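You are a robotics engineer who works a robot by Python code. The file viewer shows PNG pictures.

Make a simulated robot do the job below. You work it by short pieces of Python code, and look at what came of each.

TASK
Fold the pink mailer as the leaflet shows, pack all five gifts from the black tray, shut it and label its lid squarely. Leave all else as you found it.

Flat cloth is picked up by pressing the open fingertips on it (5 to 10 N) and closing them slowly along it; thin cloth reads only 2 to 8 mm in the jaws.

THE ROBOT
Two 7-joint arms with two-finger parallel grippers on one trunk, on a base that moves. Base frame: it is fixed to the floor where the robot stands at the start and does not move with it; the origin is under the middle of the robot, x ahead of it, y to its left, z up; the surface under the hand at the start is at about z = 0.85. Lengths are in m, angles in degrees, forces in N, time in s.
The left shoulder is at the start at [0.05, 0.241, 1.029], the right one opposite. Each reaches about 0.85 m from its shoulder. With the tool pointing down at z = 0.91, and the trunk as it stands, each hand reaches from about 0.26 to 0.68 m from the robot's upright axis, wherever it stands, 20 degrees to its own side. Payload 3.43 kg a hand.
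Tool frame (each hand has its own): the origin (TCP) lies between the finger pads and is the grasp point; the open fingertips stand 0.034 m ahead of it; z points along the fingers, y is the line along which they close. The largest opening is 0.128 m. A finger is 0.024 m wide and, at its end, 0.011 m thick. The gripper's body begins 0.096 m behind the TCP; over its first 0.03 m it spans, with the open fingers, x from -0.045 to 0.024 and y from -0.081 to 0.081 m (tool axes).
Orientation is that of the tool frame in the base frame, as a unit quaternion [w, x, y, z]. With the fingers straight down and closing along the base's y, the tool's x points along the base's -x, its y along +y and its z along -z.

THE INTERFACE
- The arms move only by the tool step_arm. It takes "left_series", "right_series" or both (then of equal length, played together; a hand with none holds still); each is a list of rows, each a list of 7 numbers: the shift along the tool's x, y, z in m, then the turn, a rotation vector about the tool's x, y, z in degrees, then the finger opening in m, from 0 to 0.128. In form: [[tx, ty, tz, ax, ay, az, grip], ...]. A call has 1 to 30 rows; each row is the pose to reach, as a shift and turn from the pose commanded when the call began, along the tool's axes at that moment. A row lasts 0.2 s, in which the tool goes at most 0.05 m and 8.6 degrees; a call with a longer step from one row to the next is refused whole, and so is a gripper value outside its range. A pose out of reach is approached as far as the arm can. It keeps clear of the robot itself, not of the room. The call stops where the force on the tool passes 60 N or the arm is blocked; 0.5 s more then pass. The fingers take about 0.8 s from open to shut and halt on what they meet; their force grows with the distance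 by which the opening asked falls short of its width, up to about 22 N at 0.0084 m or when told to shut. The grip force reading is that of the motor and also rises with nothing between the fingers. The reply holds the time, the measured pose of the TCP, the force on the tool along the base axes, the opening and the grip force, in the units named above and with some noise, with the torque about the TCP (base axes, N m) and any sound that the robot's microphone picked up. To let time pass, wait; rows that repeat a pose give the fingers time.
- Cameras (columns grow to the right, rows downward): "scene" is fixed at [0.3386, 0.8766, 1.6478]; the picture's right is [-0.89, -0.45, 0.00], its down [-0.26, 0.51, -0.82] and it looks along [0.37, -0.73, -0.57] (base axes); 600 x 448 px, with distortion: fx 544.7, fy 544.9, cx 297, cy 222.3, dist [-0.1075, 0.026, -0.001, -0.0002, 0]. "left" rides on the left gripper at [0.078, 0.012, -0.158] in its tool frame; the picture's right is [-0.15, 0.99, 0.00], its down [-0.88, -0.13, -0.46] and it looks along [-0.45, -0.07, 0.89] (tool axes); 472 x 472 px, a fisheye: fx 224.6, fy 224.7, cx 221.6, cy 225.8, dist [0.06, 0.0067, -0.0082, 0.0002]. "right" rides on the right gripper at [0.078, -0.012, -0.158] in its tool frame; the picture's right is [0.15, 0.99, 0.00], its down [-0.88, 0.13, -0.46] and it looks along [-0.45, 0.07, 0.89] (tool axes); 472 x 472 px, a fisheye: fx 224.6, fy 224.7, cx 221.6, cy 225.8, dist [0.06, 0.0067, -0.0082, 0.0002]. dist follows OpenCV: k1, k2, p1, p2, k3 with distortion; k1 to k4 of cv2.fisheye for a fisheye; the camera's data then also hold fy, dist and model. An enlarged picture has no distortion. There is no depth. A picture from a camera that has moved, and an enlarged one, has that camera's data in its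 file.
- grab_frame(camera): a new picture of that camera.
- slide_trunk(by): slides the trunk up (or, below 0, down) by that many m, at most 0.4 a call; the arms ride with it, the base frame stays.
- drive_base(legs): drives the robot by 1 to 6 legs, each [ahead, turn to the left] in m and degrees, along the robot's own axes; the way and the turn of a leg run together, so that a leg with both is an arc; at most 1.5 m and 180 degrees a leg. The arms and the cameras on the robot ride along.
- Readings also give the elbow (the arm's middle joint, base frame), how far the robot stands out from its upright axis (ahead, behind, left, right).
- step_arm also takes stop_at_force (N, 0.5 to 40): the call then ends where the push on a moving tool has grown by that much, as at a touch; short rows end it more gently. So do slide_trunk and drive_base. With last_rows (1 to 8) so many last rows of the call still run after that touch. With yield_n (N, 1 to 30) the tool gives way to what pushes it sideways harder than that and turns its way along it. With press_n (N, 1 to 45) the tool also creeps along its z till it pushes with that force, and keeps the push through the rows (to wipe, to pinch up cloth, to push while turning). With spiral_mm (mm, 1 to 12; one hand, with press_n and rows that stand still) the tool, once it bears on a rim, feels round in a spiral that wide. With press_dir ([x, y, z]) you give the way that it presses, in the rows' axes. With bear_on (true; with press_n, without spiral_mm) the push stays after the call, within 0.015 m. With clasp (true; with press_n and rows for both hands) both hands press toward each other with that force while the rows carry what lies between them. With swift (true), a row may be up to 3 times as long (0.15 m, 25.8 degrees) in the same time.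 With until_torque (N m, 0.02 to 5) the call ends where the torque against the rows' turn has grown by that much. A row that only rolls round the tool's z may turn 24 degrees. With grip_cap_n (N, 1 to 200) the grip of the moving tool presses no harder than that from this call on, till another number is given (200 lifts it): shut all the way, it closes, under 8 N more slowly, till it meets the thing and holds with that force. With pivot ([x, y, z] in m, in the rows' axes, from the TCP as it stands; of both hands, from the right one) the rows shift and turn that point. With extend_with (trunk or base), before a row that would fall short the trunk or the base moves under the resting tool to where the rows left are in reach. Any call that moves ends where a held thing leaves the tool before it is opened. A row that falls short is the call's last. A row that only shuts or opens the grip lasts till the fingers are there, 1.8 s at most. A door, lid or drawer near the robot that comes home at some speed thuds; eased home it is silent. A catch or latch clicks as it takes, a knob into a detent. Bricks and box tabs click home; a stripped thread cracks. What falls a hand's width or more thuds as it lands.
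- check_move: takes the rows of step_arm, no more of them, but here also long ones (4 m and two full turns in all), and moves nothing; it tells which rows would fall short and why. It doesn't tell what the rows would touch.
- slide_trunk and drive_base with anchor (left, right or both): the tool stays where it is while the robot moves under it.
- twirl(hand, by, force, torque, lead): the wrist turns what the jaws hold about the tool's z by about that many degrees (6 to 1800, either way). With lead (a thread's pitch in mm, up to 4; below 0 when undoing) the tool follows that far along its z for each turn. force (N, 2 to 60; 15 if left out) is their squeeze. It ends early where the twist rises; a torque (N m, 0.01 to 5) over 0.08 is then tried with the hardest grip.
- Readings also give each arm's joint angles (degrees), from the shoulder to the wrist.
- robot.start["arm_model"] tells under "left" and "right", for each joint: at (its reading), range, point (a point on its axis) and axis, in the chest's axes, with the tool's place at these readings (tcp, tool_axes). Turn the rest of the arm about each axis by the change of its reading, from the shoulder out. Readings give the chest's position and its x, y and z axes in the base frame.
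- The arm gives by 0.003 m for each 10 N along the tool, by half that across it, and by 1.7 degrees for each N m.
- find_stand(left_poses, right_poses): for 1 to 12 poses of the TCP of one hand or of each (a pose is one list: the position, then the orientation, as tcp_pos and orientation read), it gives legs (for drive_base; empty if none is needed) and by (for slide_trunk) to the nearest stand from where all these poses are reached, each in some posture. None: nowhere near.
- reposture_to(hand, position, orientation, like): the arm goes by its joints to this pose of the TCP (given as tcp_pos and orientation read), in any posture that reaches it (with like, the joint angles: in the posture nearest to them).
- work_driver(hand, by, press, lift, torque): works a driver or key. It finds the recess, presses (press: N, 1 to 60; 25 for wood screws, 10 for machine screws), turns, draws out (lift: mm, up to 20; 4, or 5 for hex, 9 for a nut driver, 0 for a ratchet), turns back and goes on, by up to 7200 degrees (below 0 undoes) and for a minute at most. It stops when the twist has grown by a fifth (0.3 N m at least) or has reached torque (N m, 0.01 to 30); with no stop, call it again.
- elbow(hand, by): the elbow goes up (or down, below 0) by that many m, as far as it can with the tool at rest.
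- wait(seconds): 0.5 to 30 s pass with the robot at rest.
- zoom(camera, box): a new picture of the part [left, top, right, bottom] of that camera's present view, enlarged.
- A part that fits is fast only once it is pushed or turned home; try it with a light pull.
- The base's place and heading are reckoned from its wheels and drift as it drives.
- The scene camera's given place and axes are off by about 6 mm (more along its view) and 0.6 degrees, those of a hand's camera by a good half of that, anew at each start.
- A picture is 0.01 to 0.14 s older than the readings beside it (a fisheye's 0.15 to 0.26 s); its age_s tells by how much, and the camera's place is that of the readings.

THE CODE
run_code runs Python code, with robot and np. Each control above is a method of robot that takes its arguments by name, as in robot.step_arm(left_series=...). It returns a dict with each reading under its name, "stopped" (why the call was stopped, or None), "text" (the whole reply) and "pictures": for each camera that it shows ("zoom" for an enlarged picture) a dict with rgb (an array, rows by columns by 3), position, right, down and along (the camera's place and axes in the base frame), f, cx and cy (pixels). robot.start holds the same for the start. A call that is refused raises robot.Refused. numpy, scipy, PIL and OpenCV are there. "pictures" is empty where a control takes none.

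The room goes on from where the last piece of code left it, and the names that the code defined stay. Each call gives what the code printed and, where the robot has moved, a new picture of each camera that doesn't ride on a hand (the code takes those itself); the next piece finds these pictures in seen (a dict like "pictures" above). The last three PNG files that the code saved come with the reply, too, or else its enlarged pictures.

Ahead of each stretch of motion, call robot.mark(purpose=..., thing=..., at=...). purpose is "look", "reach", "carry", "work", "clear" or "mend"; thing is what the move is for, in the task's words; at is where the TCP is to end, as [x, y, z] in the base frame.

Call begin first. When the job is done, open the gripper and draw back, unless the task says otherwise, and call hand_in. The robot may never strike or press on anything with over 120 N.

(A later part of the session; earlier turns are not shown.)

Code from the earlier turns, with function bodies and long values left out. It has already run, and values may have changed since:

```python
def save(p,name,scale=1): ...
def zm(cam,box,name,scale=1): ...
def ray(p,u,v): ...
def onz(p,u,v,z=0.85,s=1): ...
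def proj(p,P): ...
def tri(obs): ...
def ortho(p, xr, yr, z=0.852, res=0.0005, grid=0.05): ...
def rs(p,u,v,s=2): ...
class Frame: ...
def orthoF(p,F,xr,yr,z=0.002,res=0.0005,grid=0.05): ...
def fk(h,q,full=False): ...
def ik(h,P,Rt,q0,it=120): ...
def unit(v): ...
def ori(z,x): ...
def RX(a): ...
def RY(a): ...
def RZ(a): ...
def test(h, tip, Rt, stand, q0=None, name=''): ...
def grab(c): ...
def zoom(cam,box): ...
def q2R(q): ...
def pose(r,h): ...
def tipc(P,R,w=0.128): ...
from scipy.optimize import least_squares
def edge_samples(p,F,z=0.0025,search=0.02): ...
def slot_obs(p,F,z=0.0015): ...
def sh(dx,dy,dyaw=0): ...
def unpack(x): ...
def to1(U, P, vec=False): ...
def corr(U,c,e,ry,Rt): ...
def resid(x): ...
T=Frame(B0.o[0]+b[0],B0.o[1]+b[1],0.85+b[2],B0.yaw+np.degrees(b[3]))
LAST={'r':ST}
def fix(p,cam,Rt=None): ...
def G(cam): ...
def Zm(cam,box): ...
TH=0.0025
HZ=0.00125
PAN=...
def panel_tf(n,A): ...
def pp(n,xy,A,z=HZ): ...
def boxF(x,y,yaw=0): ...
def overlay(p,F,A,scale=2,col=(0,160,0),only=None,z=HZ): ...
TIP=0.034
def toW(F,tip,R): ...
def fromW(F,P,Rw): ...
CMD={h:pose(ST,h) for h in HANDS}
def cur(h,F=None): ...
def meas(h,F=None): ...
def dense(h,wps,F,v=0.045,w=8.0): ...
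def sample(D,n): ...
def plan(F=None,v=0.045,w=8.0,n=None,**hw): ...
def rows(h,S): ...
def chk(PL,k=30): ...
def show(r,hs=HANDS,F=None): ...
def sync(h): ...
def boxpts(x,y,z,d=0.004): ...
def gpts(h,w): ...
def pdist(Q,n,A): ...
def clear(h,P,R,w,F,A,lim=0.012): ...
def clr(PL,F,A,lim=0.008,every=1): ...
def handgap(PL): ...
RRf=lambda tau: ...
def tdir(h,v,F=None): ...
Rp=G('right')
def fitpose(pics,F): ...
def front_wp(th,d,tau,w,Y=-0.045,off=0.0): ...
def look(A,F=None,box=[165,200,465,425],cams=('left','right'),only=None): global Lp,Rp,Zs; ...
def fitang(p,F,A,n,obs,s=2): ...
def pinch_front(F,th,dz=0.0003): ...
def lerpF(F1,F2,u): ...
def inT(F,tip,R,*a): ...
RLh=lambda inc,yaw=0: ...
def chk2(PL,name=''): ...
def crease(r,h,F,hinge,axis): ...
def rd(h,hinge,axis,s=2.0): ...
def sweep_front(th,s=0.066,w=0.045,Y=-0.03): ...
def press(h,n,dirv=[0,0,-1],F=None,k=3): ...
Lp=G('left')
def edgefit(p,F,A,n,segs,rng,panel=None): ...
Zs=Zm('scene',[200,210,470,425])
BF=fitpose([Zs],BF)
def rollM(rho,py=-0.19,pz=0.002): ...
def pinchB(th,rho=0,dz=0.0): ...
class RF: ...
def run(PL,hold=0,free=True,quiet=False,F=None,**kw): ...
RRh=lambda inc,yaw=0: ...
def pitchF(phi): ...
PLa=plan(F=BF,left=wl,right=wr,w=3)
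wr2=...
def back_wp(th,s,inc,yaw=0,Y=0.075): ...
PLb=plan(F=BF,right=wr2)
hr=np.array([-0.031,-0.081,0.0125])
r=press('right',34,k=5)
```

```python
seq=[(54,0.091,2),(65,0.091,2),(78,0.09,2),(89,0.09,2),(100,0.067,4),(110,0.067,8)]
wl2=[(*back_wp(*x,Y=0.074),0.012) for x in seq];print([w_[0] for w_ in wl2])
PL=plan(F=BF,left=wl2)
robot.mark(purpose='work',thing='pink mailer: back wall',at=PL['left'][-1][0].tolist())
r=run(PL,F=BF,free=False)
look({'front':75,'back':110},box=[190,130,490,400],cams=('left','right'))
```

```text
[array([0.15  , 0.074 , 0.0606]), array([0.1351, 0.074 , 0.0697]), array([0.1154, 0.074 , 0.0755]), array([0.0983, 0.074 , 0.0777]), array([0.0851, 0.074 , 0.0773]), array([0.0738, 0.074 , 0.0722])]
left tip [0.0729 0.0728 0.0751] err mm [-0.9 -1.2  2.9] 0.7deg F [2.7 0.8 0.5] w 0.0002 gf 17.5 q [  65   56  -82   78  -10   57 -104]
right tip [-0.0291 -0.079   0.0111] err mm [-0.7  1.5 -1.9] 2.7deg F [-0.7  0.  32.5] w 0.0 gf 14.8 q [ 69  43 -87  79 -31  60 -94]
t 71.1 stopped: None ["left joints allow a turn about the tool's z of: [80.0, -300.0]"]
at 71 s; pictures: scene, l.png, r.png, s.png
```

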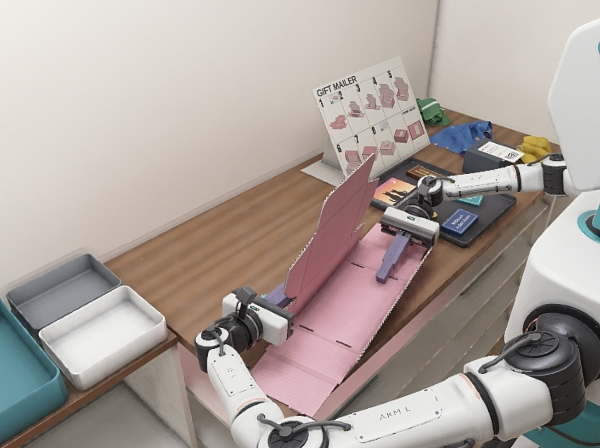

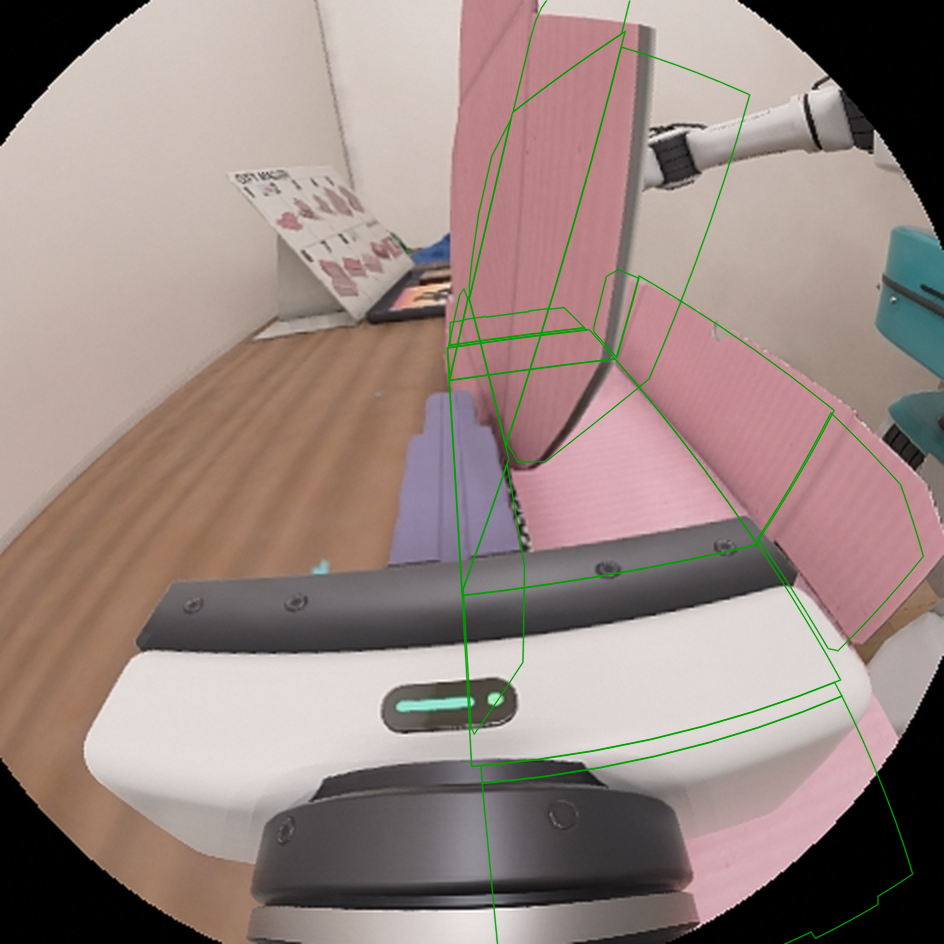

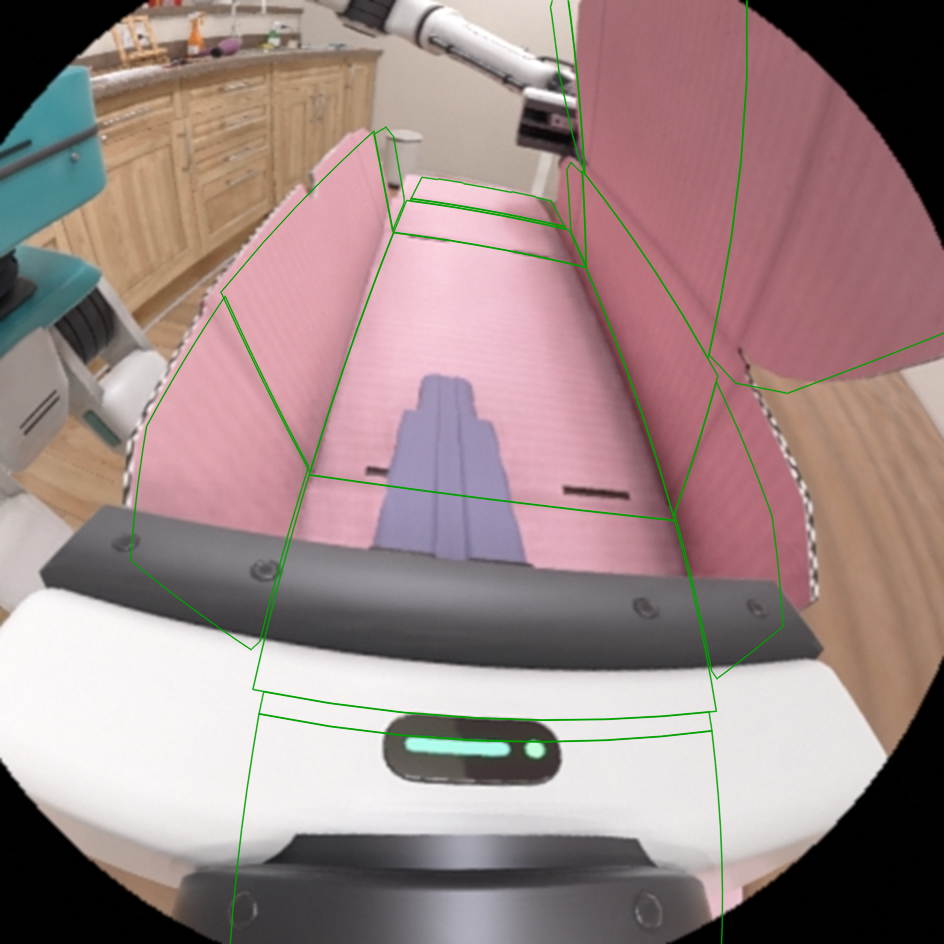

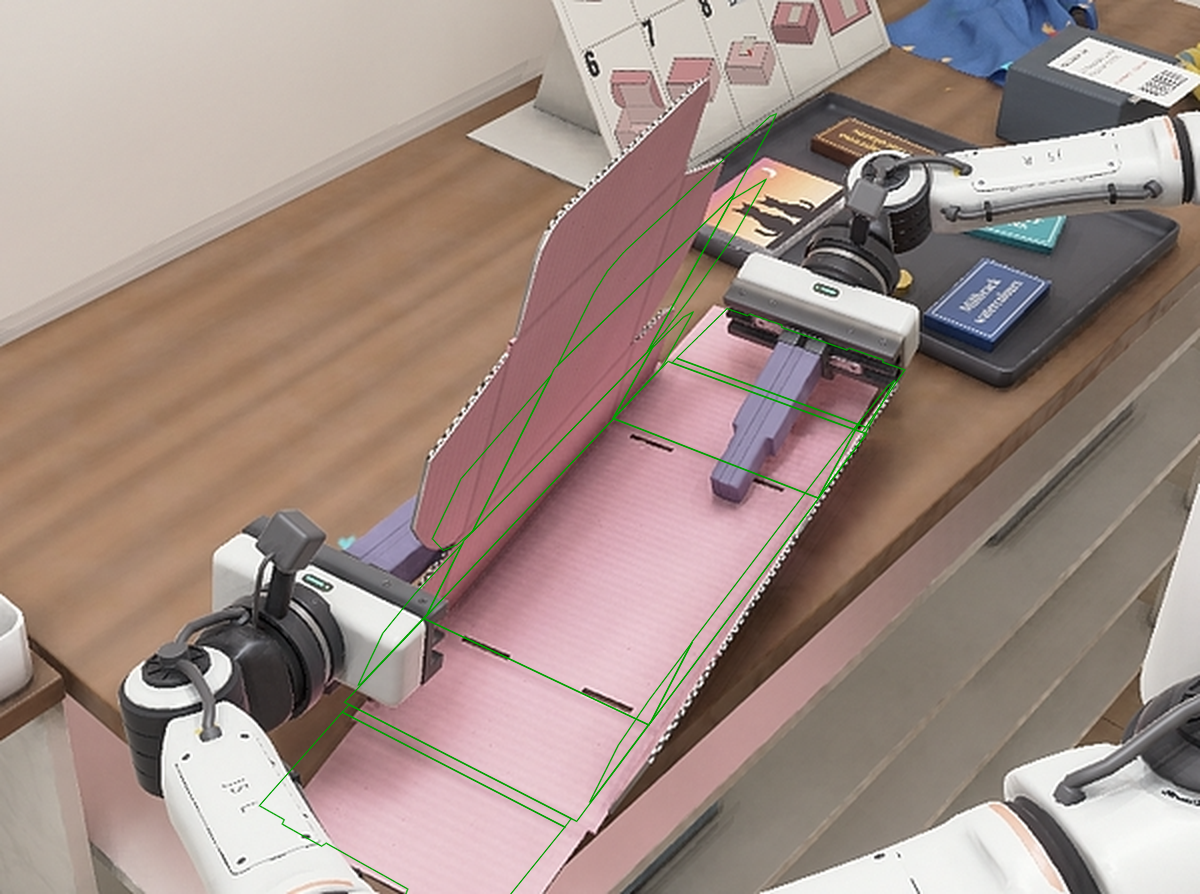

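```python
SL={'BL':(0.0416,0.1163),'FL':(-0.0416,0.1163),'BR':(0.0416,-0.1163),'FR':(-0.0416,-0.1163)}
def fitall(F,A,free,obs,pose_free=True,verbose=True):
    """obs: (picture, panel, flat xy, pixel at scale 2[, z])"""
    l=T.l(F.o);y0=F.yaw-T.yaw
    def mk(x): return (boxF(l[0]+x[0]/1000,l[1]+x[1]/1000,y0+x[2]) if pose_free else F),{**A,**dict(zip(free,x[3:]))}
    def res(x):
        Fx,Ax=mk(x)
        return np.r_[np.concatenate([(proj(o[0],Fx.w(pp(o[1],o[2],Ax,o[4] if len(o)>4 else HZ)))[0]+0.5)*2-0.5-o[3] for o in obs]),0.02*x[:3],0.01*(x[3:]-[A.get(n,0) for n in free])]
    so=least_squares(res,np.r_[0,0,0,[A.get(n,0) for n in free]],loss='soft_l1',f_scale=3);Fx,Ax=mk(so.x)
    if verbose: print('pose',T.l(Fx.o),round(Fx.yaw-T.yaw,2),{n:round(Ax[n],1) for n in free},'res',np.round(so.fun[:2*len(obs)]).astype(int))
    return Fx,Ax
obs=[(Zs,'base',SL['BL'],(485,648),TH),(Zs,'base',SL['FL'],(607,700),TH),(Zs,'base',SL['BR'],(652,442),TH),
(Rp,'base',SL['BR'],(596,492),TH),(Zs,'flapL',(0.282,0.1854),(429,458)),(Zs,'lid',(0.3135,0.111),(512,341)),(Rp,'back',(0.1615,-0.113),(741,351)),(Lp,'flapL',(0.282,0.1854),(647,27)),(Lp,'front',(-0.161,0.12),(853,409))]
BF,A=fitall(BF,{'front':74,'back':103,'lid':0},['front','back','lid'],obs)
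print(meas('left',BF)[0],meas('right',BF)[0])
seq=[(112,0.068,9),(122,0.068,13),(132,0.068,19),(143,0.068,25)]
wl2=[(*back_wp(*x,Y=0.076),0.01) for x in seq]
for x,w_ in zip(seq,wl2): A2={'front':74,'back':x[0],'lid':3};print(x,w_[0],[c for c in clear('left',*toW(BF,*w_[:2]),0,BF,A2,0.012) if c[0]!='f'],[c for c in clear('right',*pose(LAST['r'],'right'),0,BF,A2,0.012) if 'base' not in c and 'table' not in c])
PL=plan(F=BF,left=wl2);chk2(PL)
```

```text
pose [-0.0895  0.0034  0.    ] 11.96 {'front': np.float64(70.5), 'back': np.float64(99.8), 'lid': np.float64(2.3)} res [ 1 -3  0 -2  2  0  0  0 -4 -1 -4  1  0  3  1  0  0  1]
[0.0795 0.0673 0.0751] [-0.0273 -0.0812  0.0111]
(112, 0.068, 9) [0.0712 0.076  0.0718] [] ['body-earFR 3', 'f+-sideR 11', 'f--sideR 11']
(122, 0.068, 13) [0.0605 0.076  0.0643] [] ['body-earFR 3', 'body-earBR 11', 'f+-sideR 11', 'f--sideR 11']
(132, 0.068, 19) [0.0459 0.076  0.064 ] ['body-flapL 8'] ['body-earFR 3', 'f+-sideR 11', 'f--sideR 11']
(143, 0.068, 25) [0.0369 0.076  0.054 ] [] ['body-earFR 3', 'body-flapR 7', 'f+-sideR 11', 'f+-flapR 10', 'f--sideR 11']
 6 ['every row is in reach']
at 71 s; pictures: scene
```

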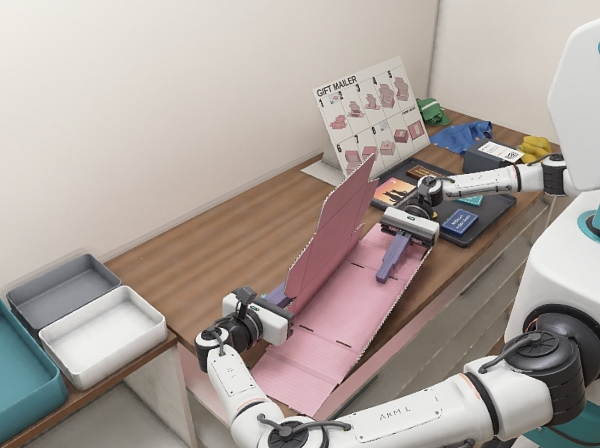

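```python
seq=[(112,0.068,9),(122,0.068,13),(132,0.068,19),(140,0.068,23),(146,0.068,26)]
wl2=[(*back_wp(*x,Y=0.076),0.008) for x in seq];PL=plan(F=BF,left=wl2)
robot.mark(purpose='work',thing='pink mailer: back wall',at=PL['left'][-1][0].tolist())
r=run(PL,F=BF,free=False,hold=2)
look({'front':71,'back':143,'lid':3},box=[190,160,490,430],cams=('left','right'))
print(crease(r,'left',BF,[0.0795,0,0],[0,1,0]))
```

```text
left tip [0.0352 0.0745 0.0559] err mm [ 0.3 -1.5  4.8] 0.9deg F [ 5.4 -1.6  3. ] w 0.0002 gf 17.2 q [ 77  66 -92  98 -31  43 -81]
right tip [-0.0271 -0.0811  0.0112] err mm [-0.4  1.6 -1.8] 3.0deg F [-0.6 -0.3 33.3] w 0.0 gf 15.0 q [ 69  43 -87  79 -31  60 -94]
t 73.2 stopped: None ["left joints allow a turn about the tool's z of: [100.0, -280.0]"]
0.417
at 73 s; pictures: scene, l.png, r.png, s.png
```

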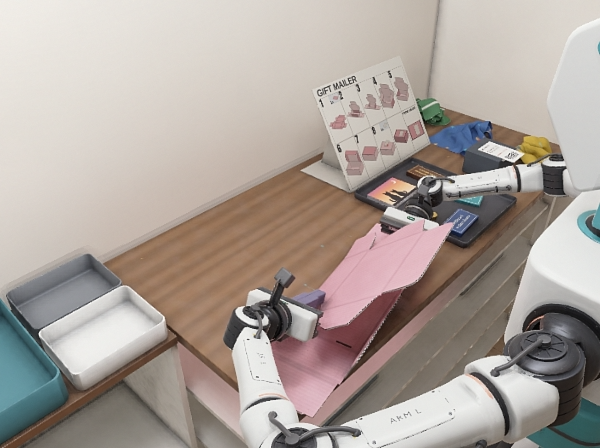

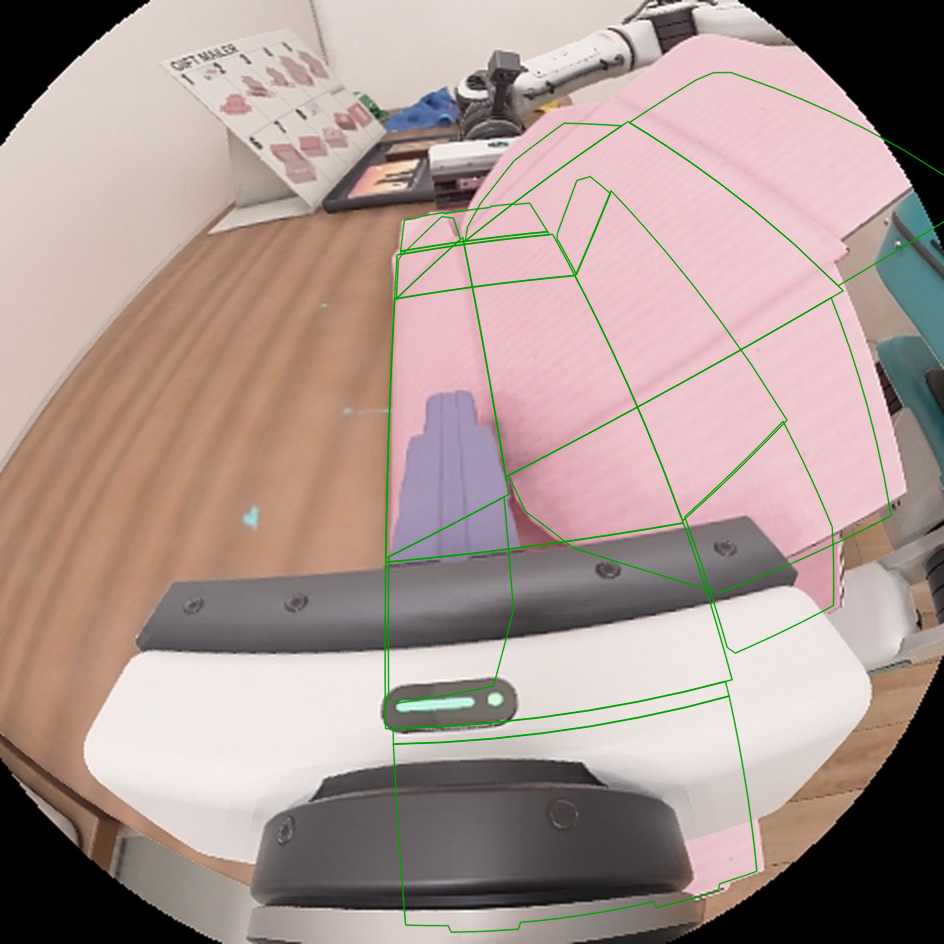

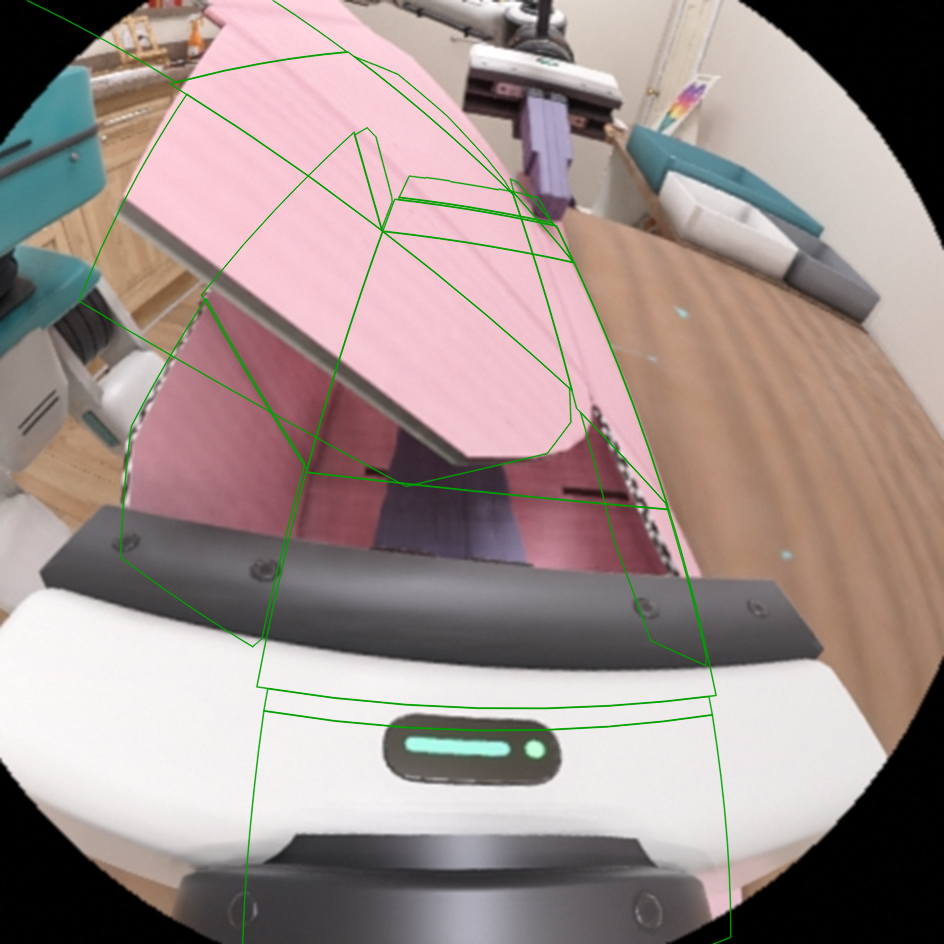

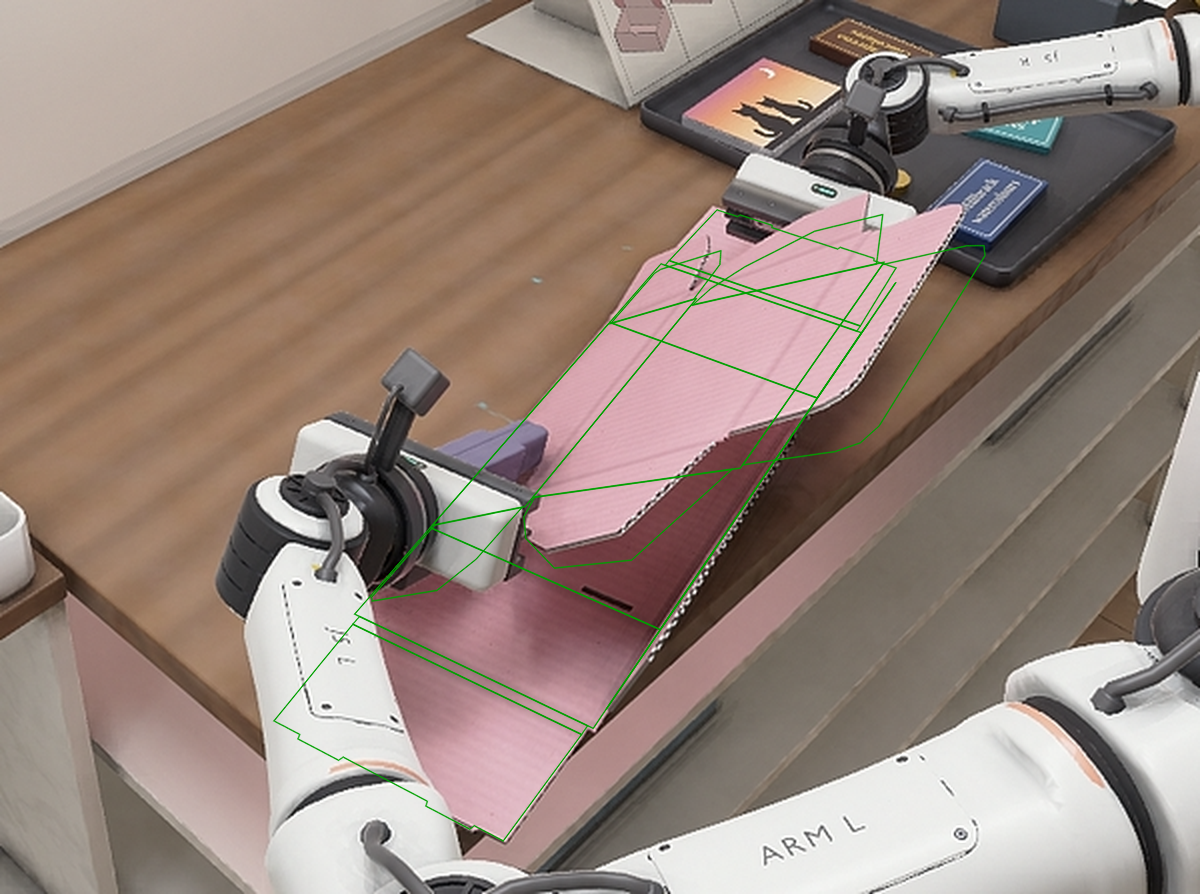

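```python
t,R=cur('left',BF)
r=run(plan(F=BF,left=[(t+[-0.004,0,-0.006],R,0.0,0.004)]),F=BF,free=False,hold=2);print(crease(r,'left',BF,[0.0795,0,0],[0,1,0]))
for k in range(3):
    r=rd('left',[0.0795,0,0],[0,1,0],5);print(meas('left',BF)[0])
look({'front':71,'back':141,'lid':3},box=[190,160,490,430],cams=('right',))
edgefit(Zs,BF,{'lid':3},'back',[('flapL',(0.228,0.1854),(0.282,0.1854)),('tuck',(0.3905,0.085),(0.3905,-0.085)),('flapL',(0.282,0.1854),(0.308,0.11))],np.arange(125,155,0.5))
```

```text
left tip [0.0317 0.0742 0.0524] err mm [ 0.8 -1.8  7.3] 1.2deg F [ 6.2 -1.9  5.8] w 0.0002 gf 17.3 q [ 76  66 -92  99 -31  42 -82]
right tip [-0.0271 -0.0811  0.0112] err mm [-0.4  1.6 -1.8] 3.0deg F [-0.1 -0.1 33.1] w 0.0 gf 14.8 q [ 69  43 -87  79 -31  60 -94]
t 74.3 stopped: None ["left joints allow a turn about the tool's z of: [100.0, -280.0]"]
0.643
 F [ 4.6  -1.39  5.3 ] M [-0.247 -0.057  0.13 ] crease 0.508
[0.031  0.0743 0.052 ]
 F [ 4.64 -1.89  5.5 ] M [-0.176 -0.062  0.14 ] crease 0.517
[0.0297 0.0749 0.051 ]
 F [ 4.7  -1.29  4.5 ] M [-0.116 -0.068  0.13 ] crease 0.465
[0.0296 0.075  0.051 ]
back best 143.0 score 52.9 median 9.3
at 89 s; pictures: scene, r.png, s.png
```

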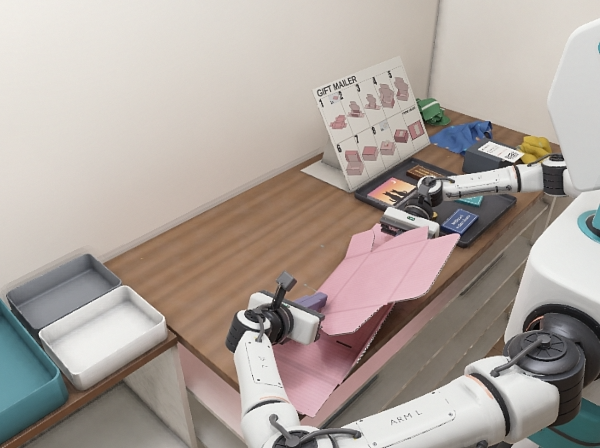

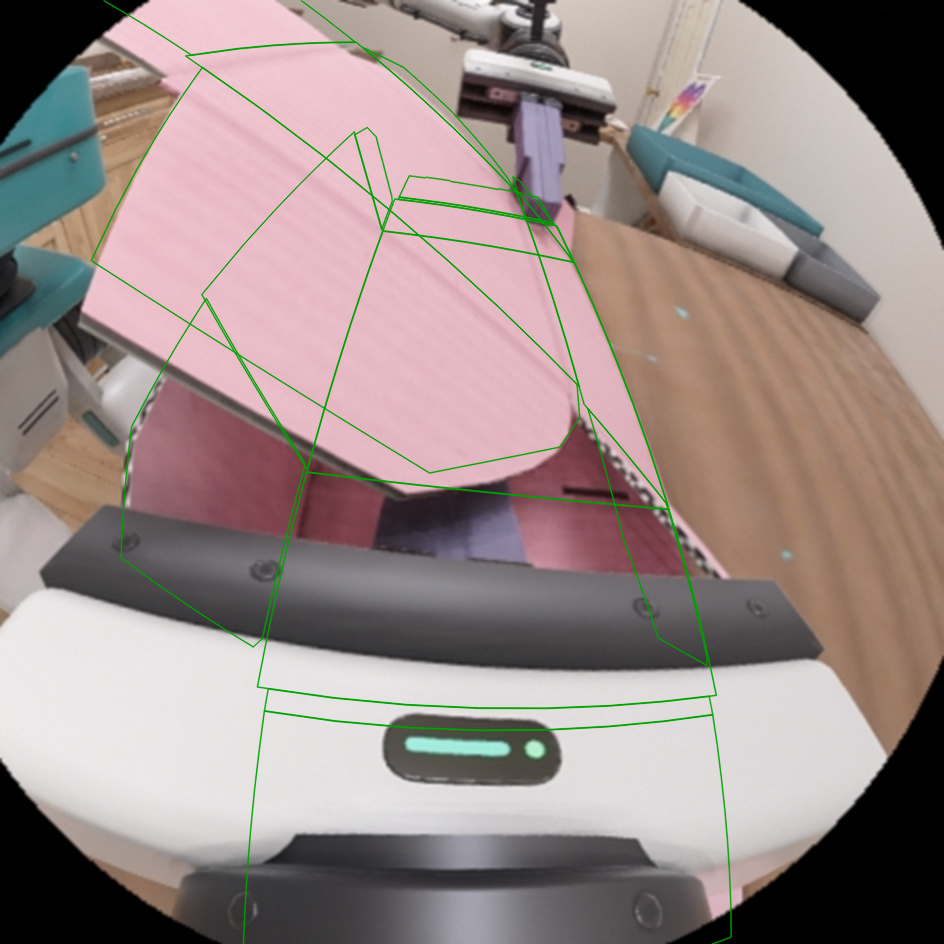

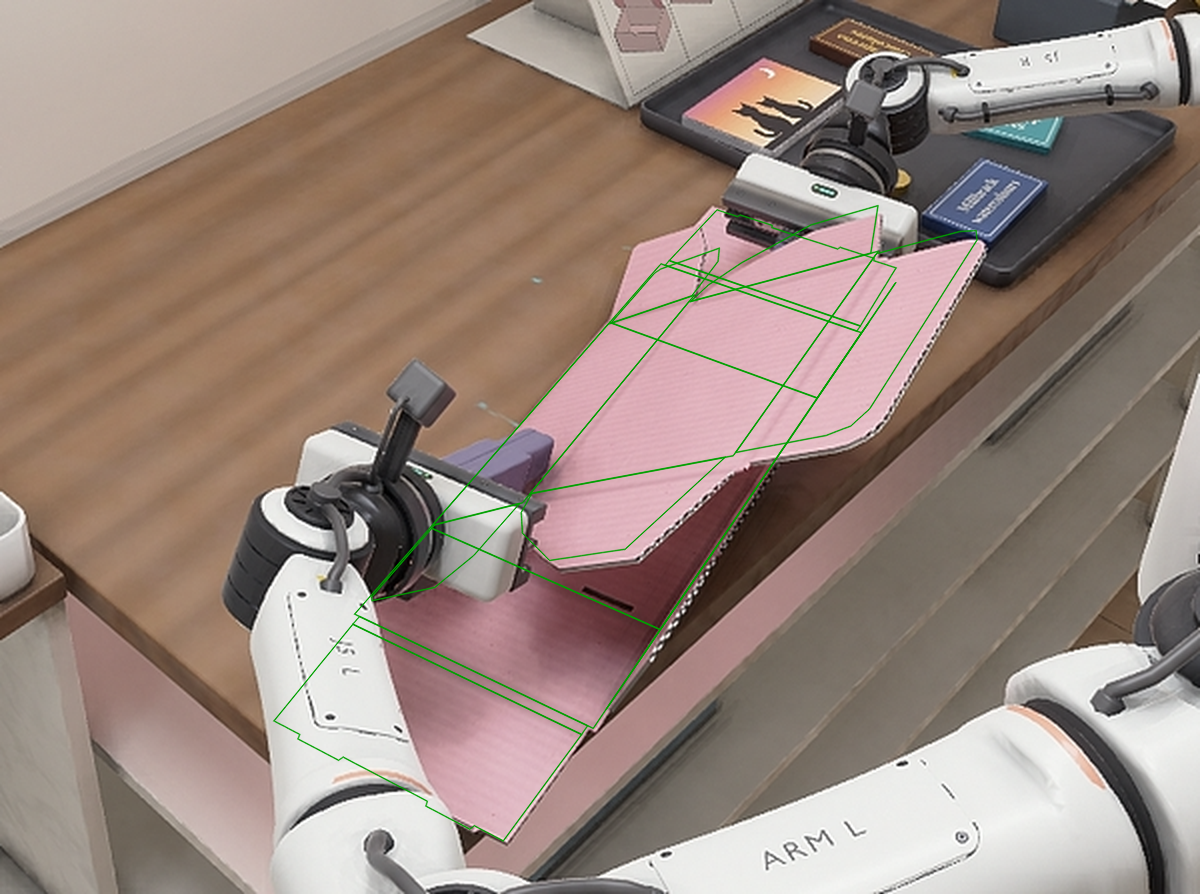

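```python
seq=[(135,0.068,20),(120,0.068,12),(100,0.067,4),(85,0.085,2),(70,0.085,2),(60,0.085,2)]
wl2=[(back_wp(*x,Y=0.076)[0]-[0,0,0.003],*back_wp(*x)[1:],0.016) for x in seq];PL=plan(F=BF,left=wl2)
robot.mark(purpose='work',thing='pink mailer: back wall',at=PL['left'][-1][0].tolist())
r=run(PL,F=BF,hold=2)
look({'front':71,'back':78,'lid':0},box=[180,130,480,400],cams=('left','right'))
lseg=[('flapL',(0.228,0.1854),(0.282,0.1854)),('tuck',(0.3905,0.085),(0.3905,-0.085)),('flapL',(0.282,0.1854),(0.308,0.11))]
edgefit(Zs,BF,{'lid':0},'back',lseg,np.arange(50,110,0.5))
```

```text
left tip [0.1389 0.077  0.0562] err mm [-0.1  0.4 -0.7] 0.2deg F [-0.8 -0.1 -0.2] w 0.0002 gf 16.9 q [  63   44  -80   52   -5   70 -109]
right tip [-0.0271 -0.0813  0.0111] err mm [-0.4  1.5 -1.9] 2.9deg F [ 0.  -0.1 33.5] w 0.0 gf 15.0 q [ 70  43 -87  80 -31  60 -94]
t 92.1 stopped: None ["left joints allow a turn about the tool's z of: [70.0, -300.0]"]
back best 82.0 score 39.7 median 2.4
at 92 s; pictures: scene, l.png, r.png, s.png
```

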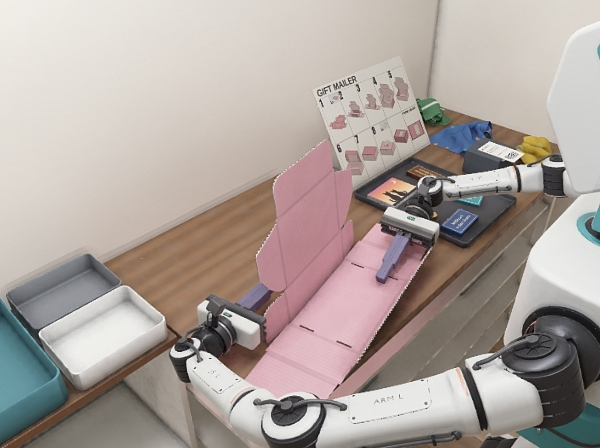

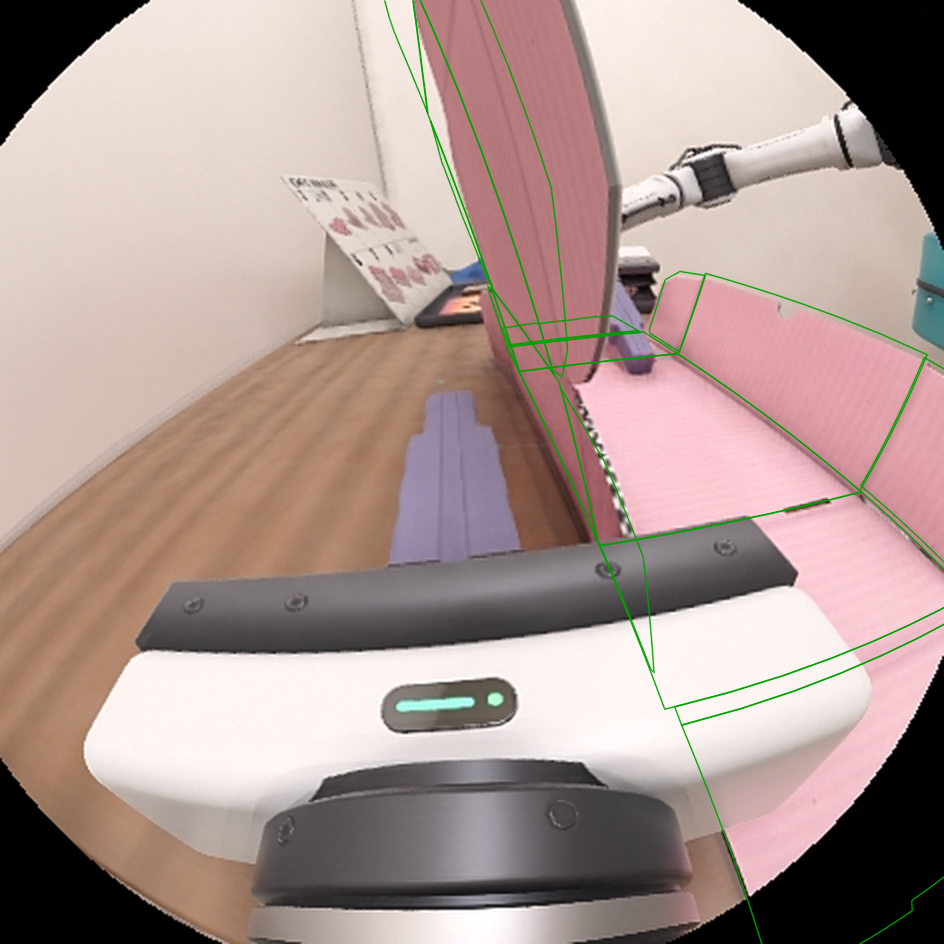

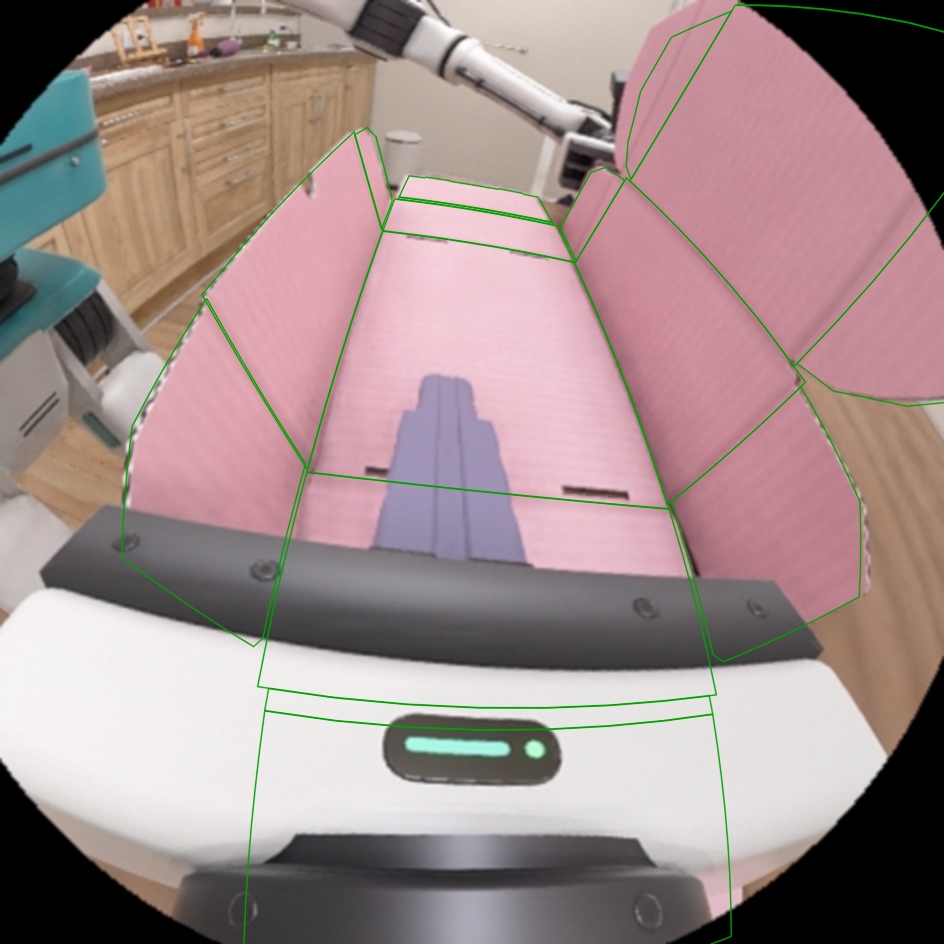

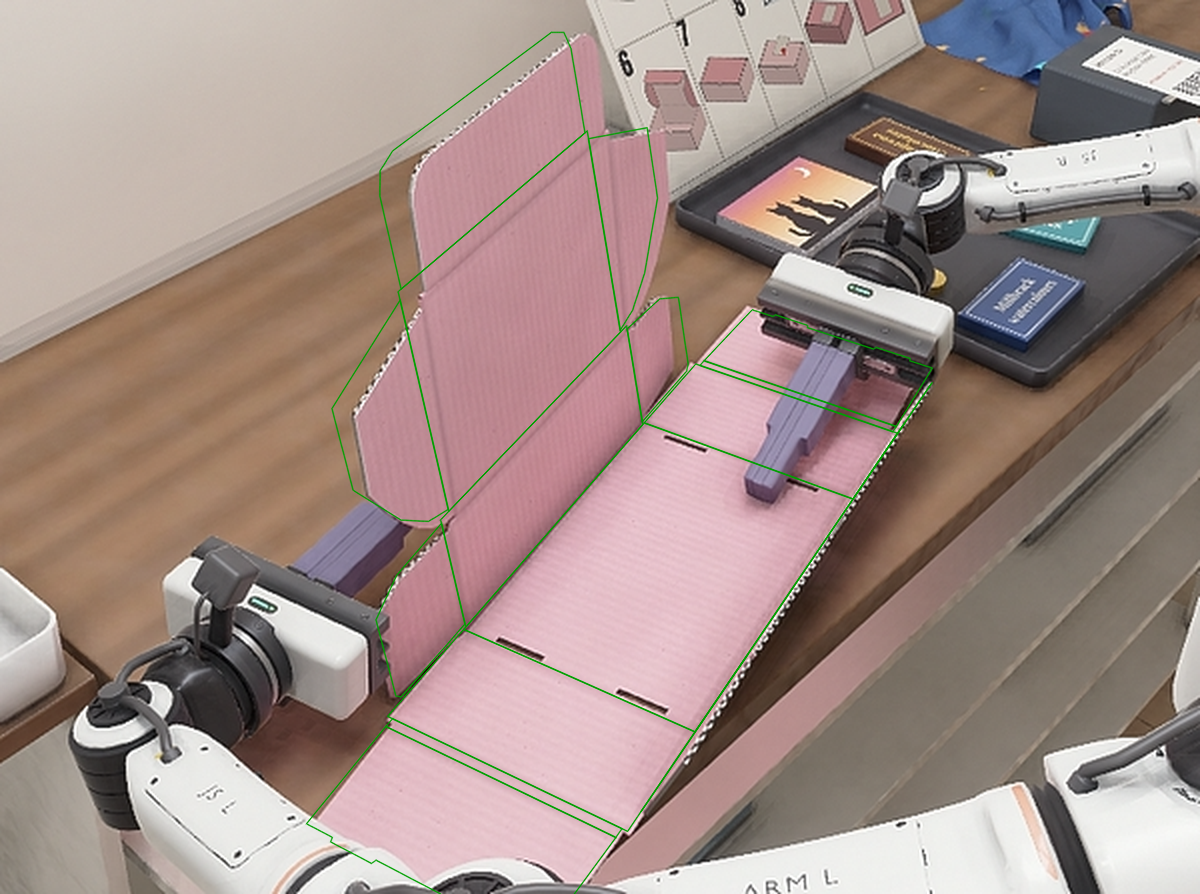

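```python
A={'front':71,'back':79,'lid':4,'earBR':-8}
def inside(q,V):
    V=np.array(V);a=V;e=np.roll(V,-1,0)-a;b=a+e;y=q[:,1:2];x=q[:,0:1]
    return (((a[:,1]>y)!=(b[:,1]>y))&(x<e[:,0]*(y-a[:,1])/np.where(e[:,1]==0,1e-9,e[:,1])+a[:,0])).sum(1)%2==1
def push(h,n,xy,A,R,w=0.0,finger=None,gap=0.0,inner=False):
    """tip pose (box frame) at which the finger(s) touch panel n from its outer face near flat point xy"""
    Rp_,t=panel_tf(n,A);nv=Rp_[:,2]*(-1 if inner else 1);Q=pp(n,xy,A,z=TH if inner else 0)[0];g=gpts(h,w)
    f=(np.vstack([g['f+'],g['f-']]) if finger is None else g[finger])-[0,0,TIP]
    c=np.zeros(3) if finger is None else np.array([0,(w/2+0.005)*(1 if finger=='f+' else -1),0])
    tip=Q-R@c;P=f@R.T+tip;m=inside((P-t)@Rp_,PAN[n][3]);hh=((P[m]-Q)@nv).max()
    return (tip-(hh+gap)*nv,R,w)
def earpath(h,n,spec,l=0.056,s=0.03):
    sx=1 if n[3]=='B' else -1;sy=1 if n[4]=='L' else -1;Rf=RLh if h=='left' else RRh
    return [push(h,n,(sx*(0.0795+s),sy*(0.119+l)),{**A,n:a},Rf(inc,yaw)) for a,inc,yaw in spec]
specB=[(0,35,0),(25,38,0),(50,40,5),(75,40,14),(100,40,24),(125,40,32),(147,40,36)]
eB=earpath('left','earBL',specB)
specF=[(0,42,0),(25,42,0),(50,42,0),(75,42,0),(100,42,-5),(125,42,-10),(147,42,-12)]
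eF=earpath('left','earFL',specF)
for sp,w_,n in [(a,b,'earBL') for a,b in zip(specB,eB)]+[(a,b,'earFL') for a,b in zip(specF,eF)]:
    print(n,sp,w_[0],clear('left',*toW(BF,*w_[:2]),0,BF,{**A,'earBL':78,n:sp[0]},0.012))
pre=[(np.array([0.132,0.15,0.042]),RLh(22),0.0),(eB[0][0]+[0.012,0,0],eB[0][1],0.0)]
mid=[eB[5],eB[4],eB[3],(np.array([-0.02,0.19,0.05]),RLh(42,8),0.0),(np.array([-0.085,0.222,0.045]),RLh(42,0),0.0),(eF[0][0]+[-0.014,0.012,0],eF[0][1],0.0)]
PL=plan(F=BF,left=pre+eB+mid+eF);chk2(PL);handgap(PL)
clr(plan(F=BF,left=pre),BF,A,0.008)
```

```text
earBL (0, 35, 0) [0.107  0.175  0.0265] ['f+-earBL 0']
earBL (25, 38, 0) [0.076  0.1764 0.0325] ['f+-earBL -0', 'f--earBL 10']
earBL (50, 40, 5) [0.0529 0.1669 0.037 ] ['f+-earBL -0', 'f--earBL 8']
earBL (75, 40, 14) [0.0356 0.1468 0.0403] ['f+-earBL -0', 'f--earBL 5']
earBL (100, 40, 24) [0.0292 0.1202 0.0416] ['f+-earBL 0', 'f--earBL 3']
earBL (125, 40, 32) [0.0355 0.0937 0.0404] ['f+-earBL 0', 'f--earBL 0']
earBL (147, 40, 36) [0.0465 0.0779 0.0382] ['f+-earBL 4', 'f--earBL 0']
earFL (0, 42, 0) [-0.1147  0.175   0.0209] ['f--earFL 0']
earFL (25, 42, 0) [-0.0812  0.1768  0.0324] ['f+-earFL 9', 'f--earFL 0']
earFL (50, 42, 0) [-0.0584  0.1672  0.0402] ['f+-earFL 7', 'f--earFL 0']
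earFL (75, 42, 0) [-0.0412  0.1455  0.0462] ['f+-earFL 3', 'f--earFL 0']
earFL (100, 42, -5) [-0.0355  0.1187  0.0481] ['f+-earFL -0', 'f--earFL 1']
earFL (125, 42, -10) [-0.0399  0.096   0.0466] ['f+-earFL -0', 'f--earFL 4']
earFL (147, 42, -12) [-0.0511  0.0784  0.0427] ['f+-earFL 0', 'f--earFL 7']
 21 ['every row is in reach']
hand gap mm [233 253 267 275 262 240 218 196 172 164 188 211 234 261 283 284 264 249 226 187 148]
at 92 s; pictures: scene
```

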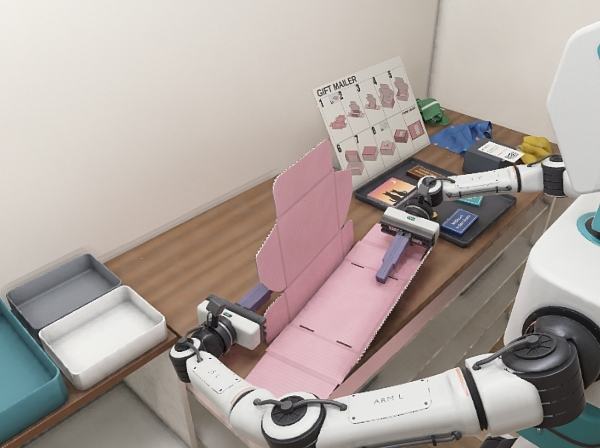

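```python
slow=lambda L,v:[(*w[:3],v) for w in L]
PL=plan(F=BF,left=slow(pre,0.035)+slow(eB,0.014))
robot.mark(purpose='work',thing='pink mailer: back left ear',at=PL['left'][-1][0].tolist())
r=run(PL,F=BF,free=False,hold=2)
look({**A,'earBL':147},box=[220,200,440,400],cams=('left','right'))
```

```text
left tip [0.0472 0.0769 0.0384] err mm [ 0.7 -0.9  0.1] 0.3deg F [0.9 1.4 0.7] w 0.0002 gf 17.3 q [  94   67 -107  126 -122   32   33]
right tip [-0.0271 -0.0814  0.0111] err mm [-0.4  1.4 -1.9] 2.9deg F [-0.6  0.9 33.5] w 0.0 gf 15.4 q [ 70  43 -87  80 -31  60 -94]
t 95.9 stopped: None ["left joints allow a turn about the tool's z of: [240.0, -150.0]"]
at 96 s; pictures: scene, l.png, r.png, s.png
```

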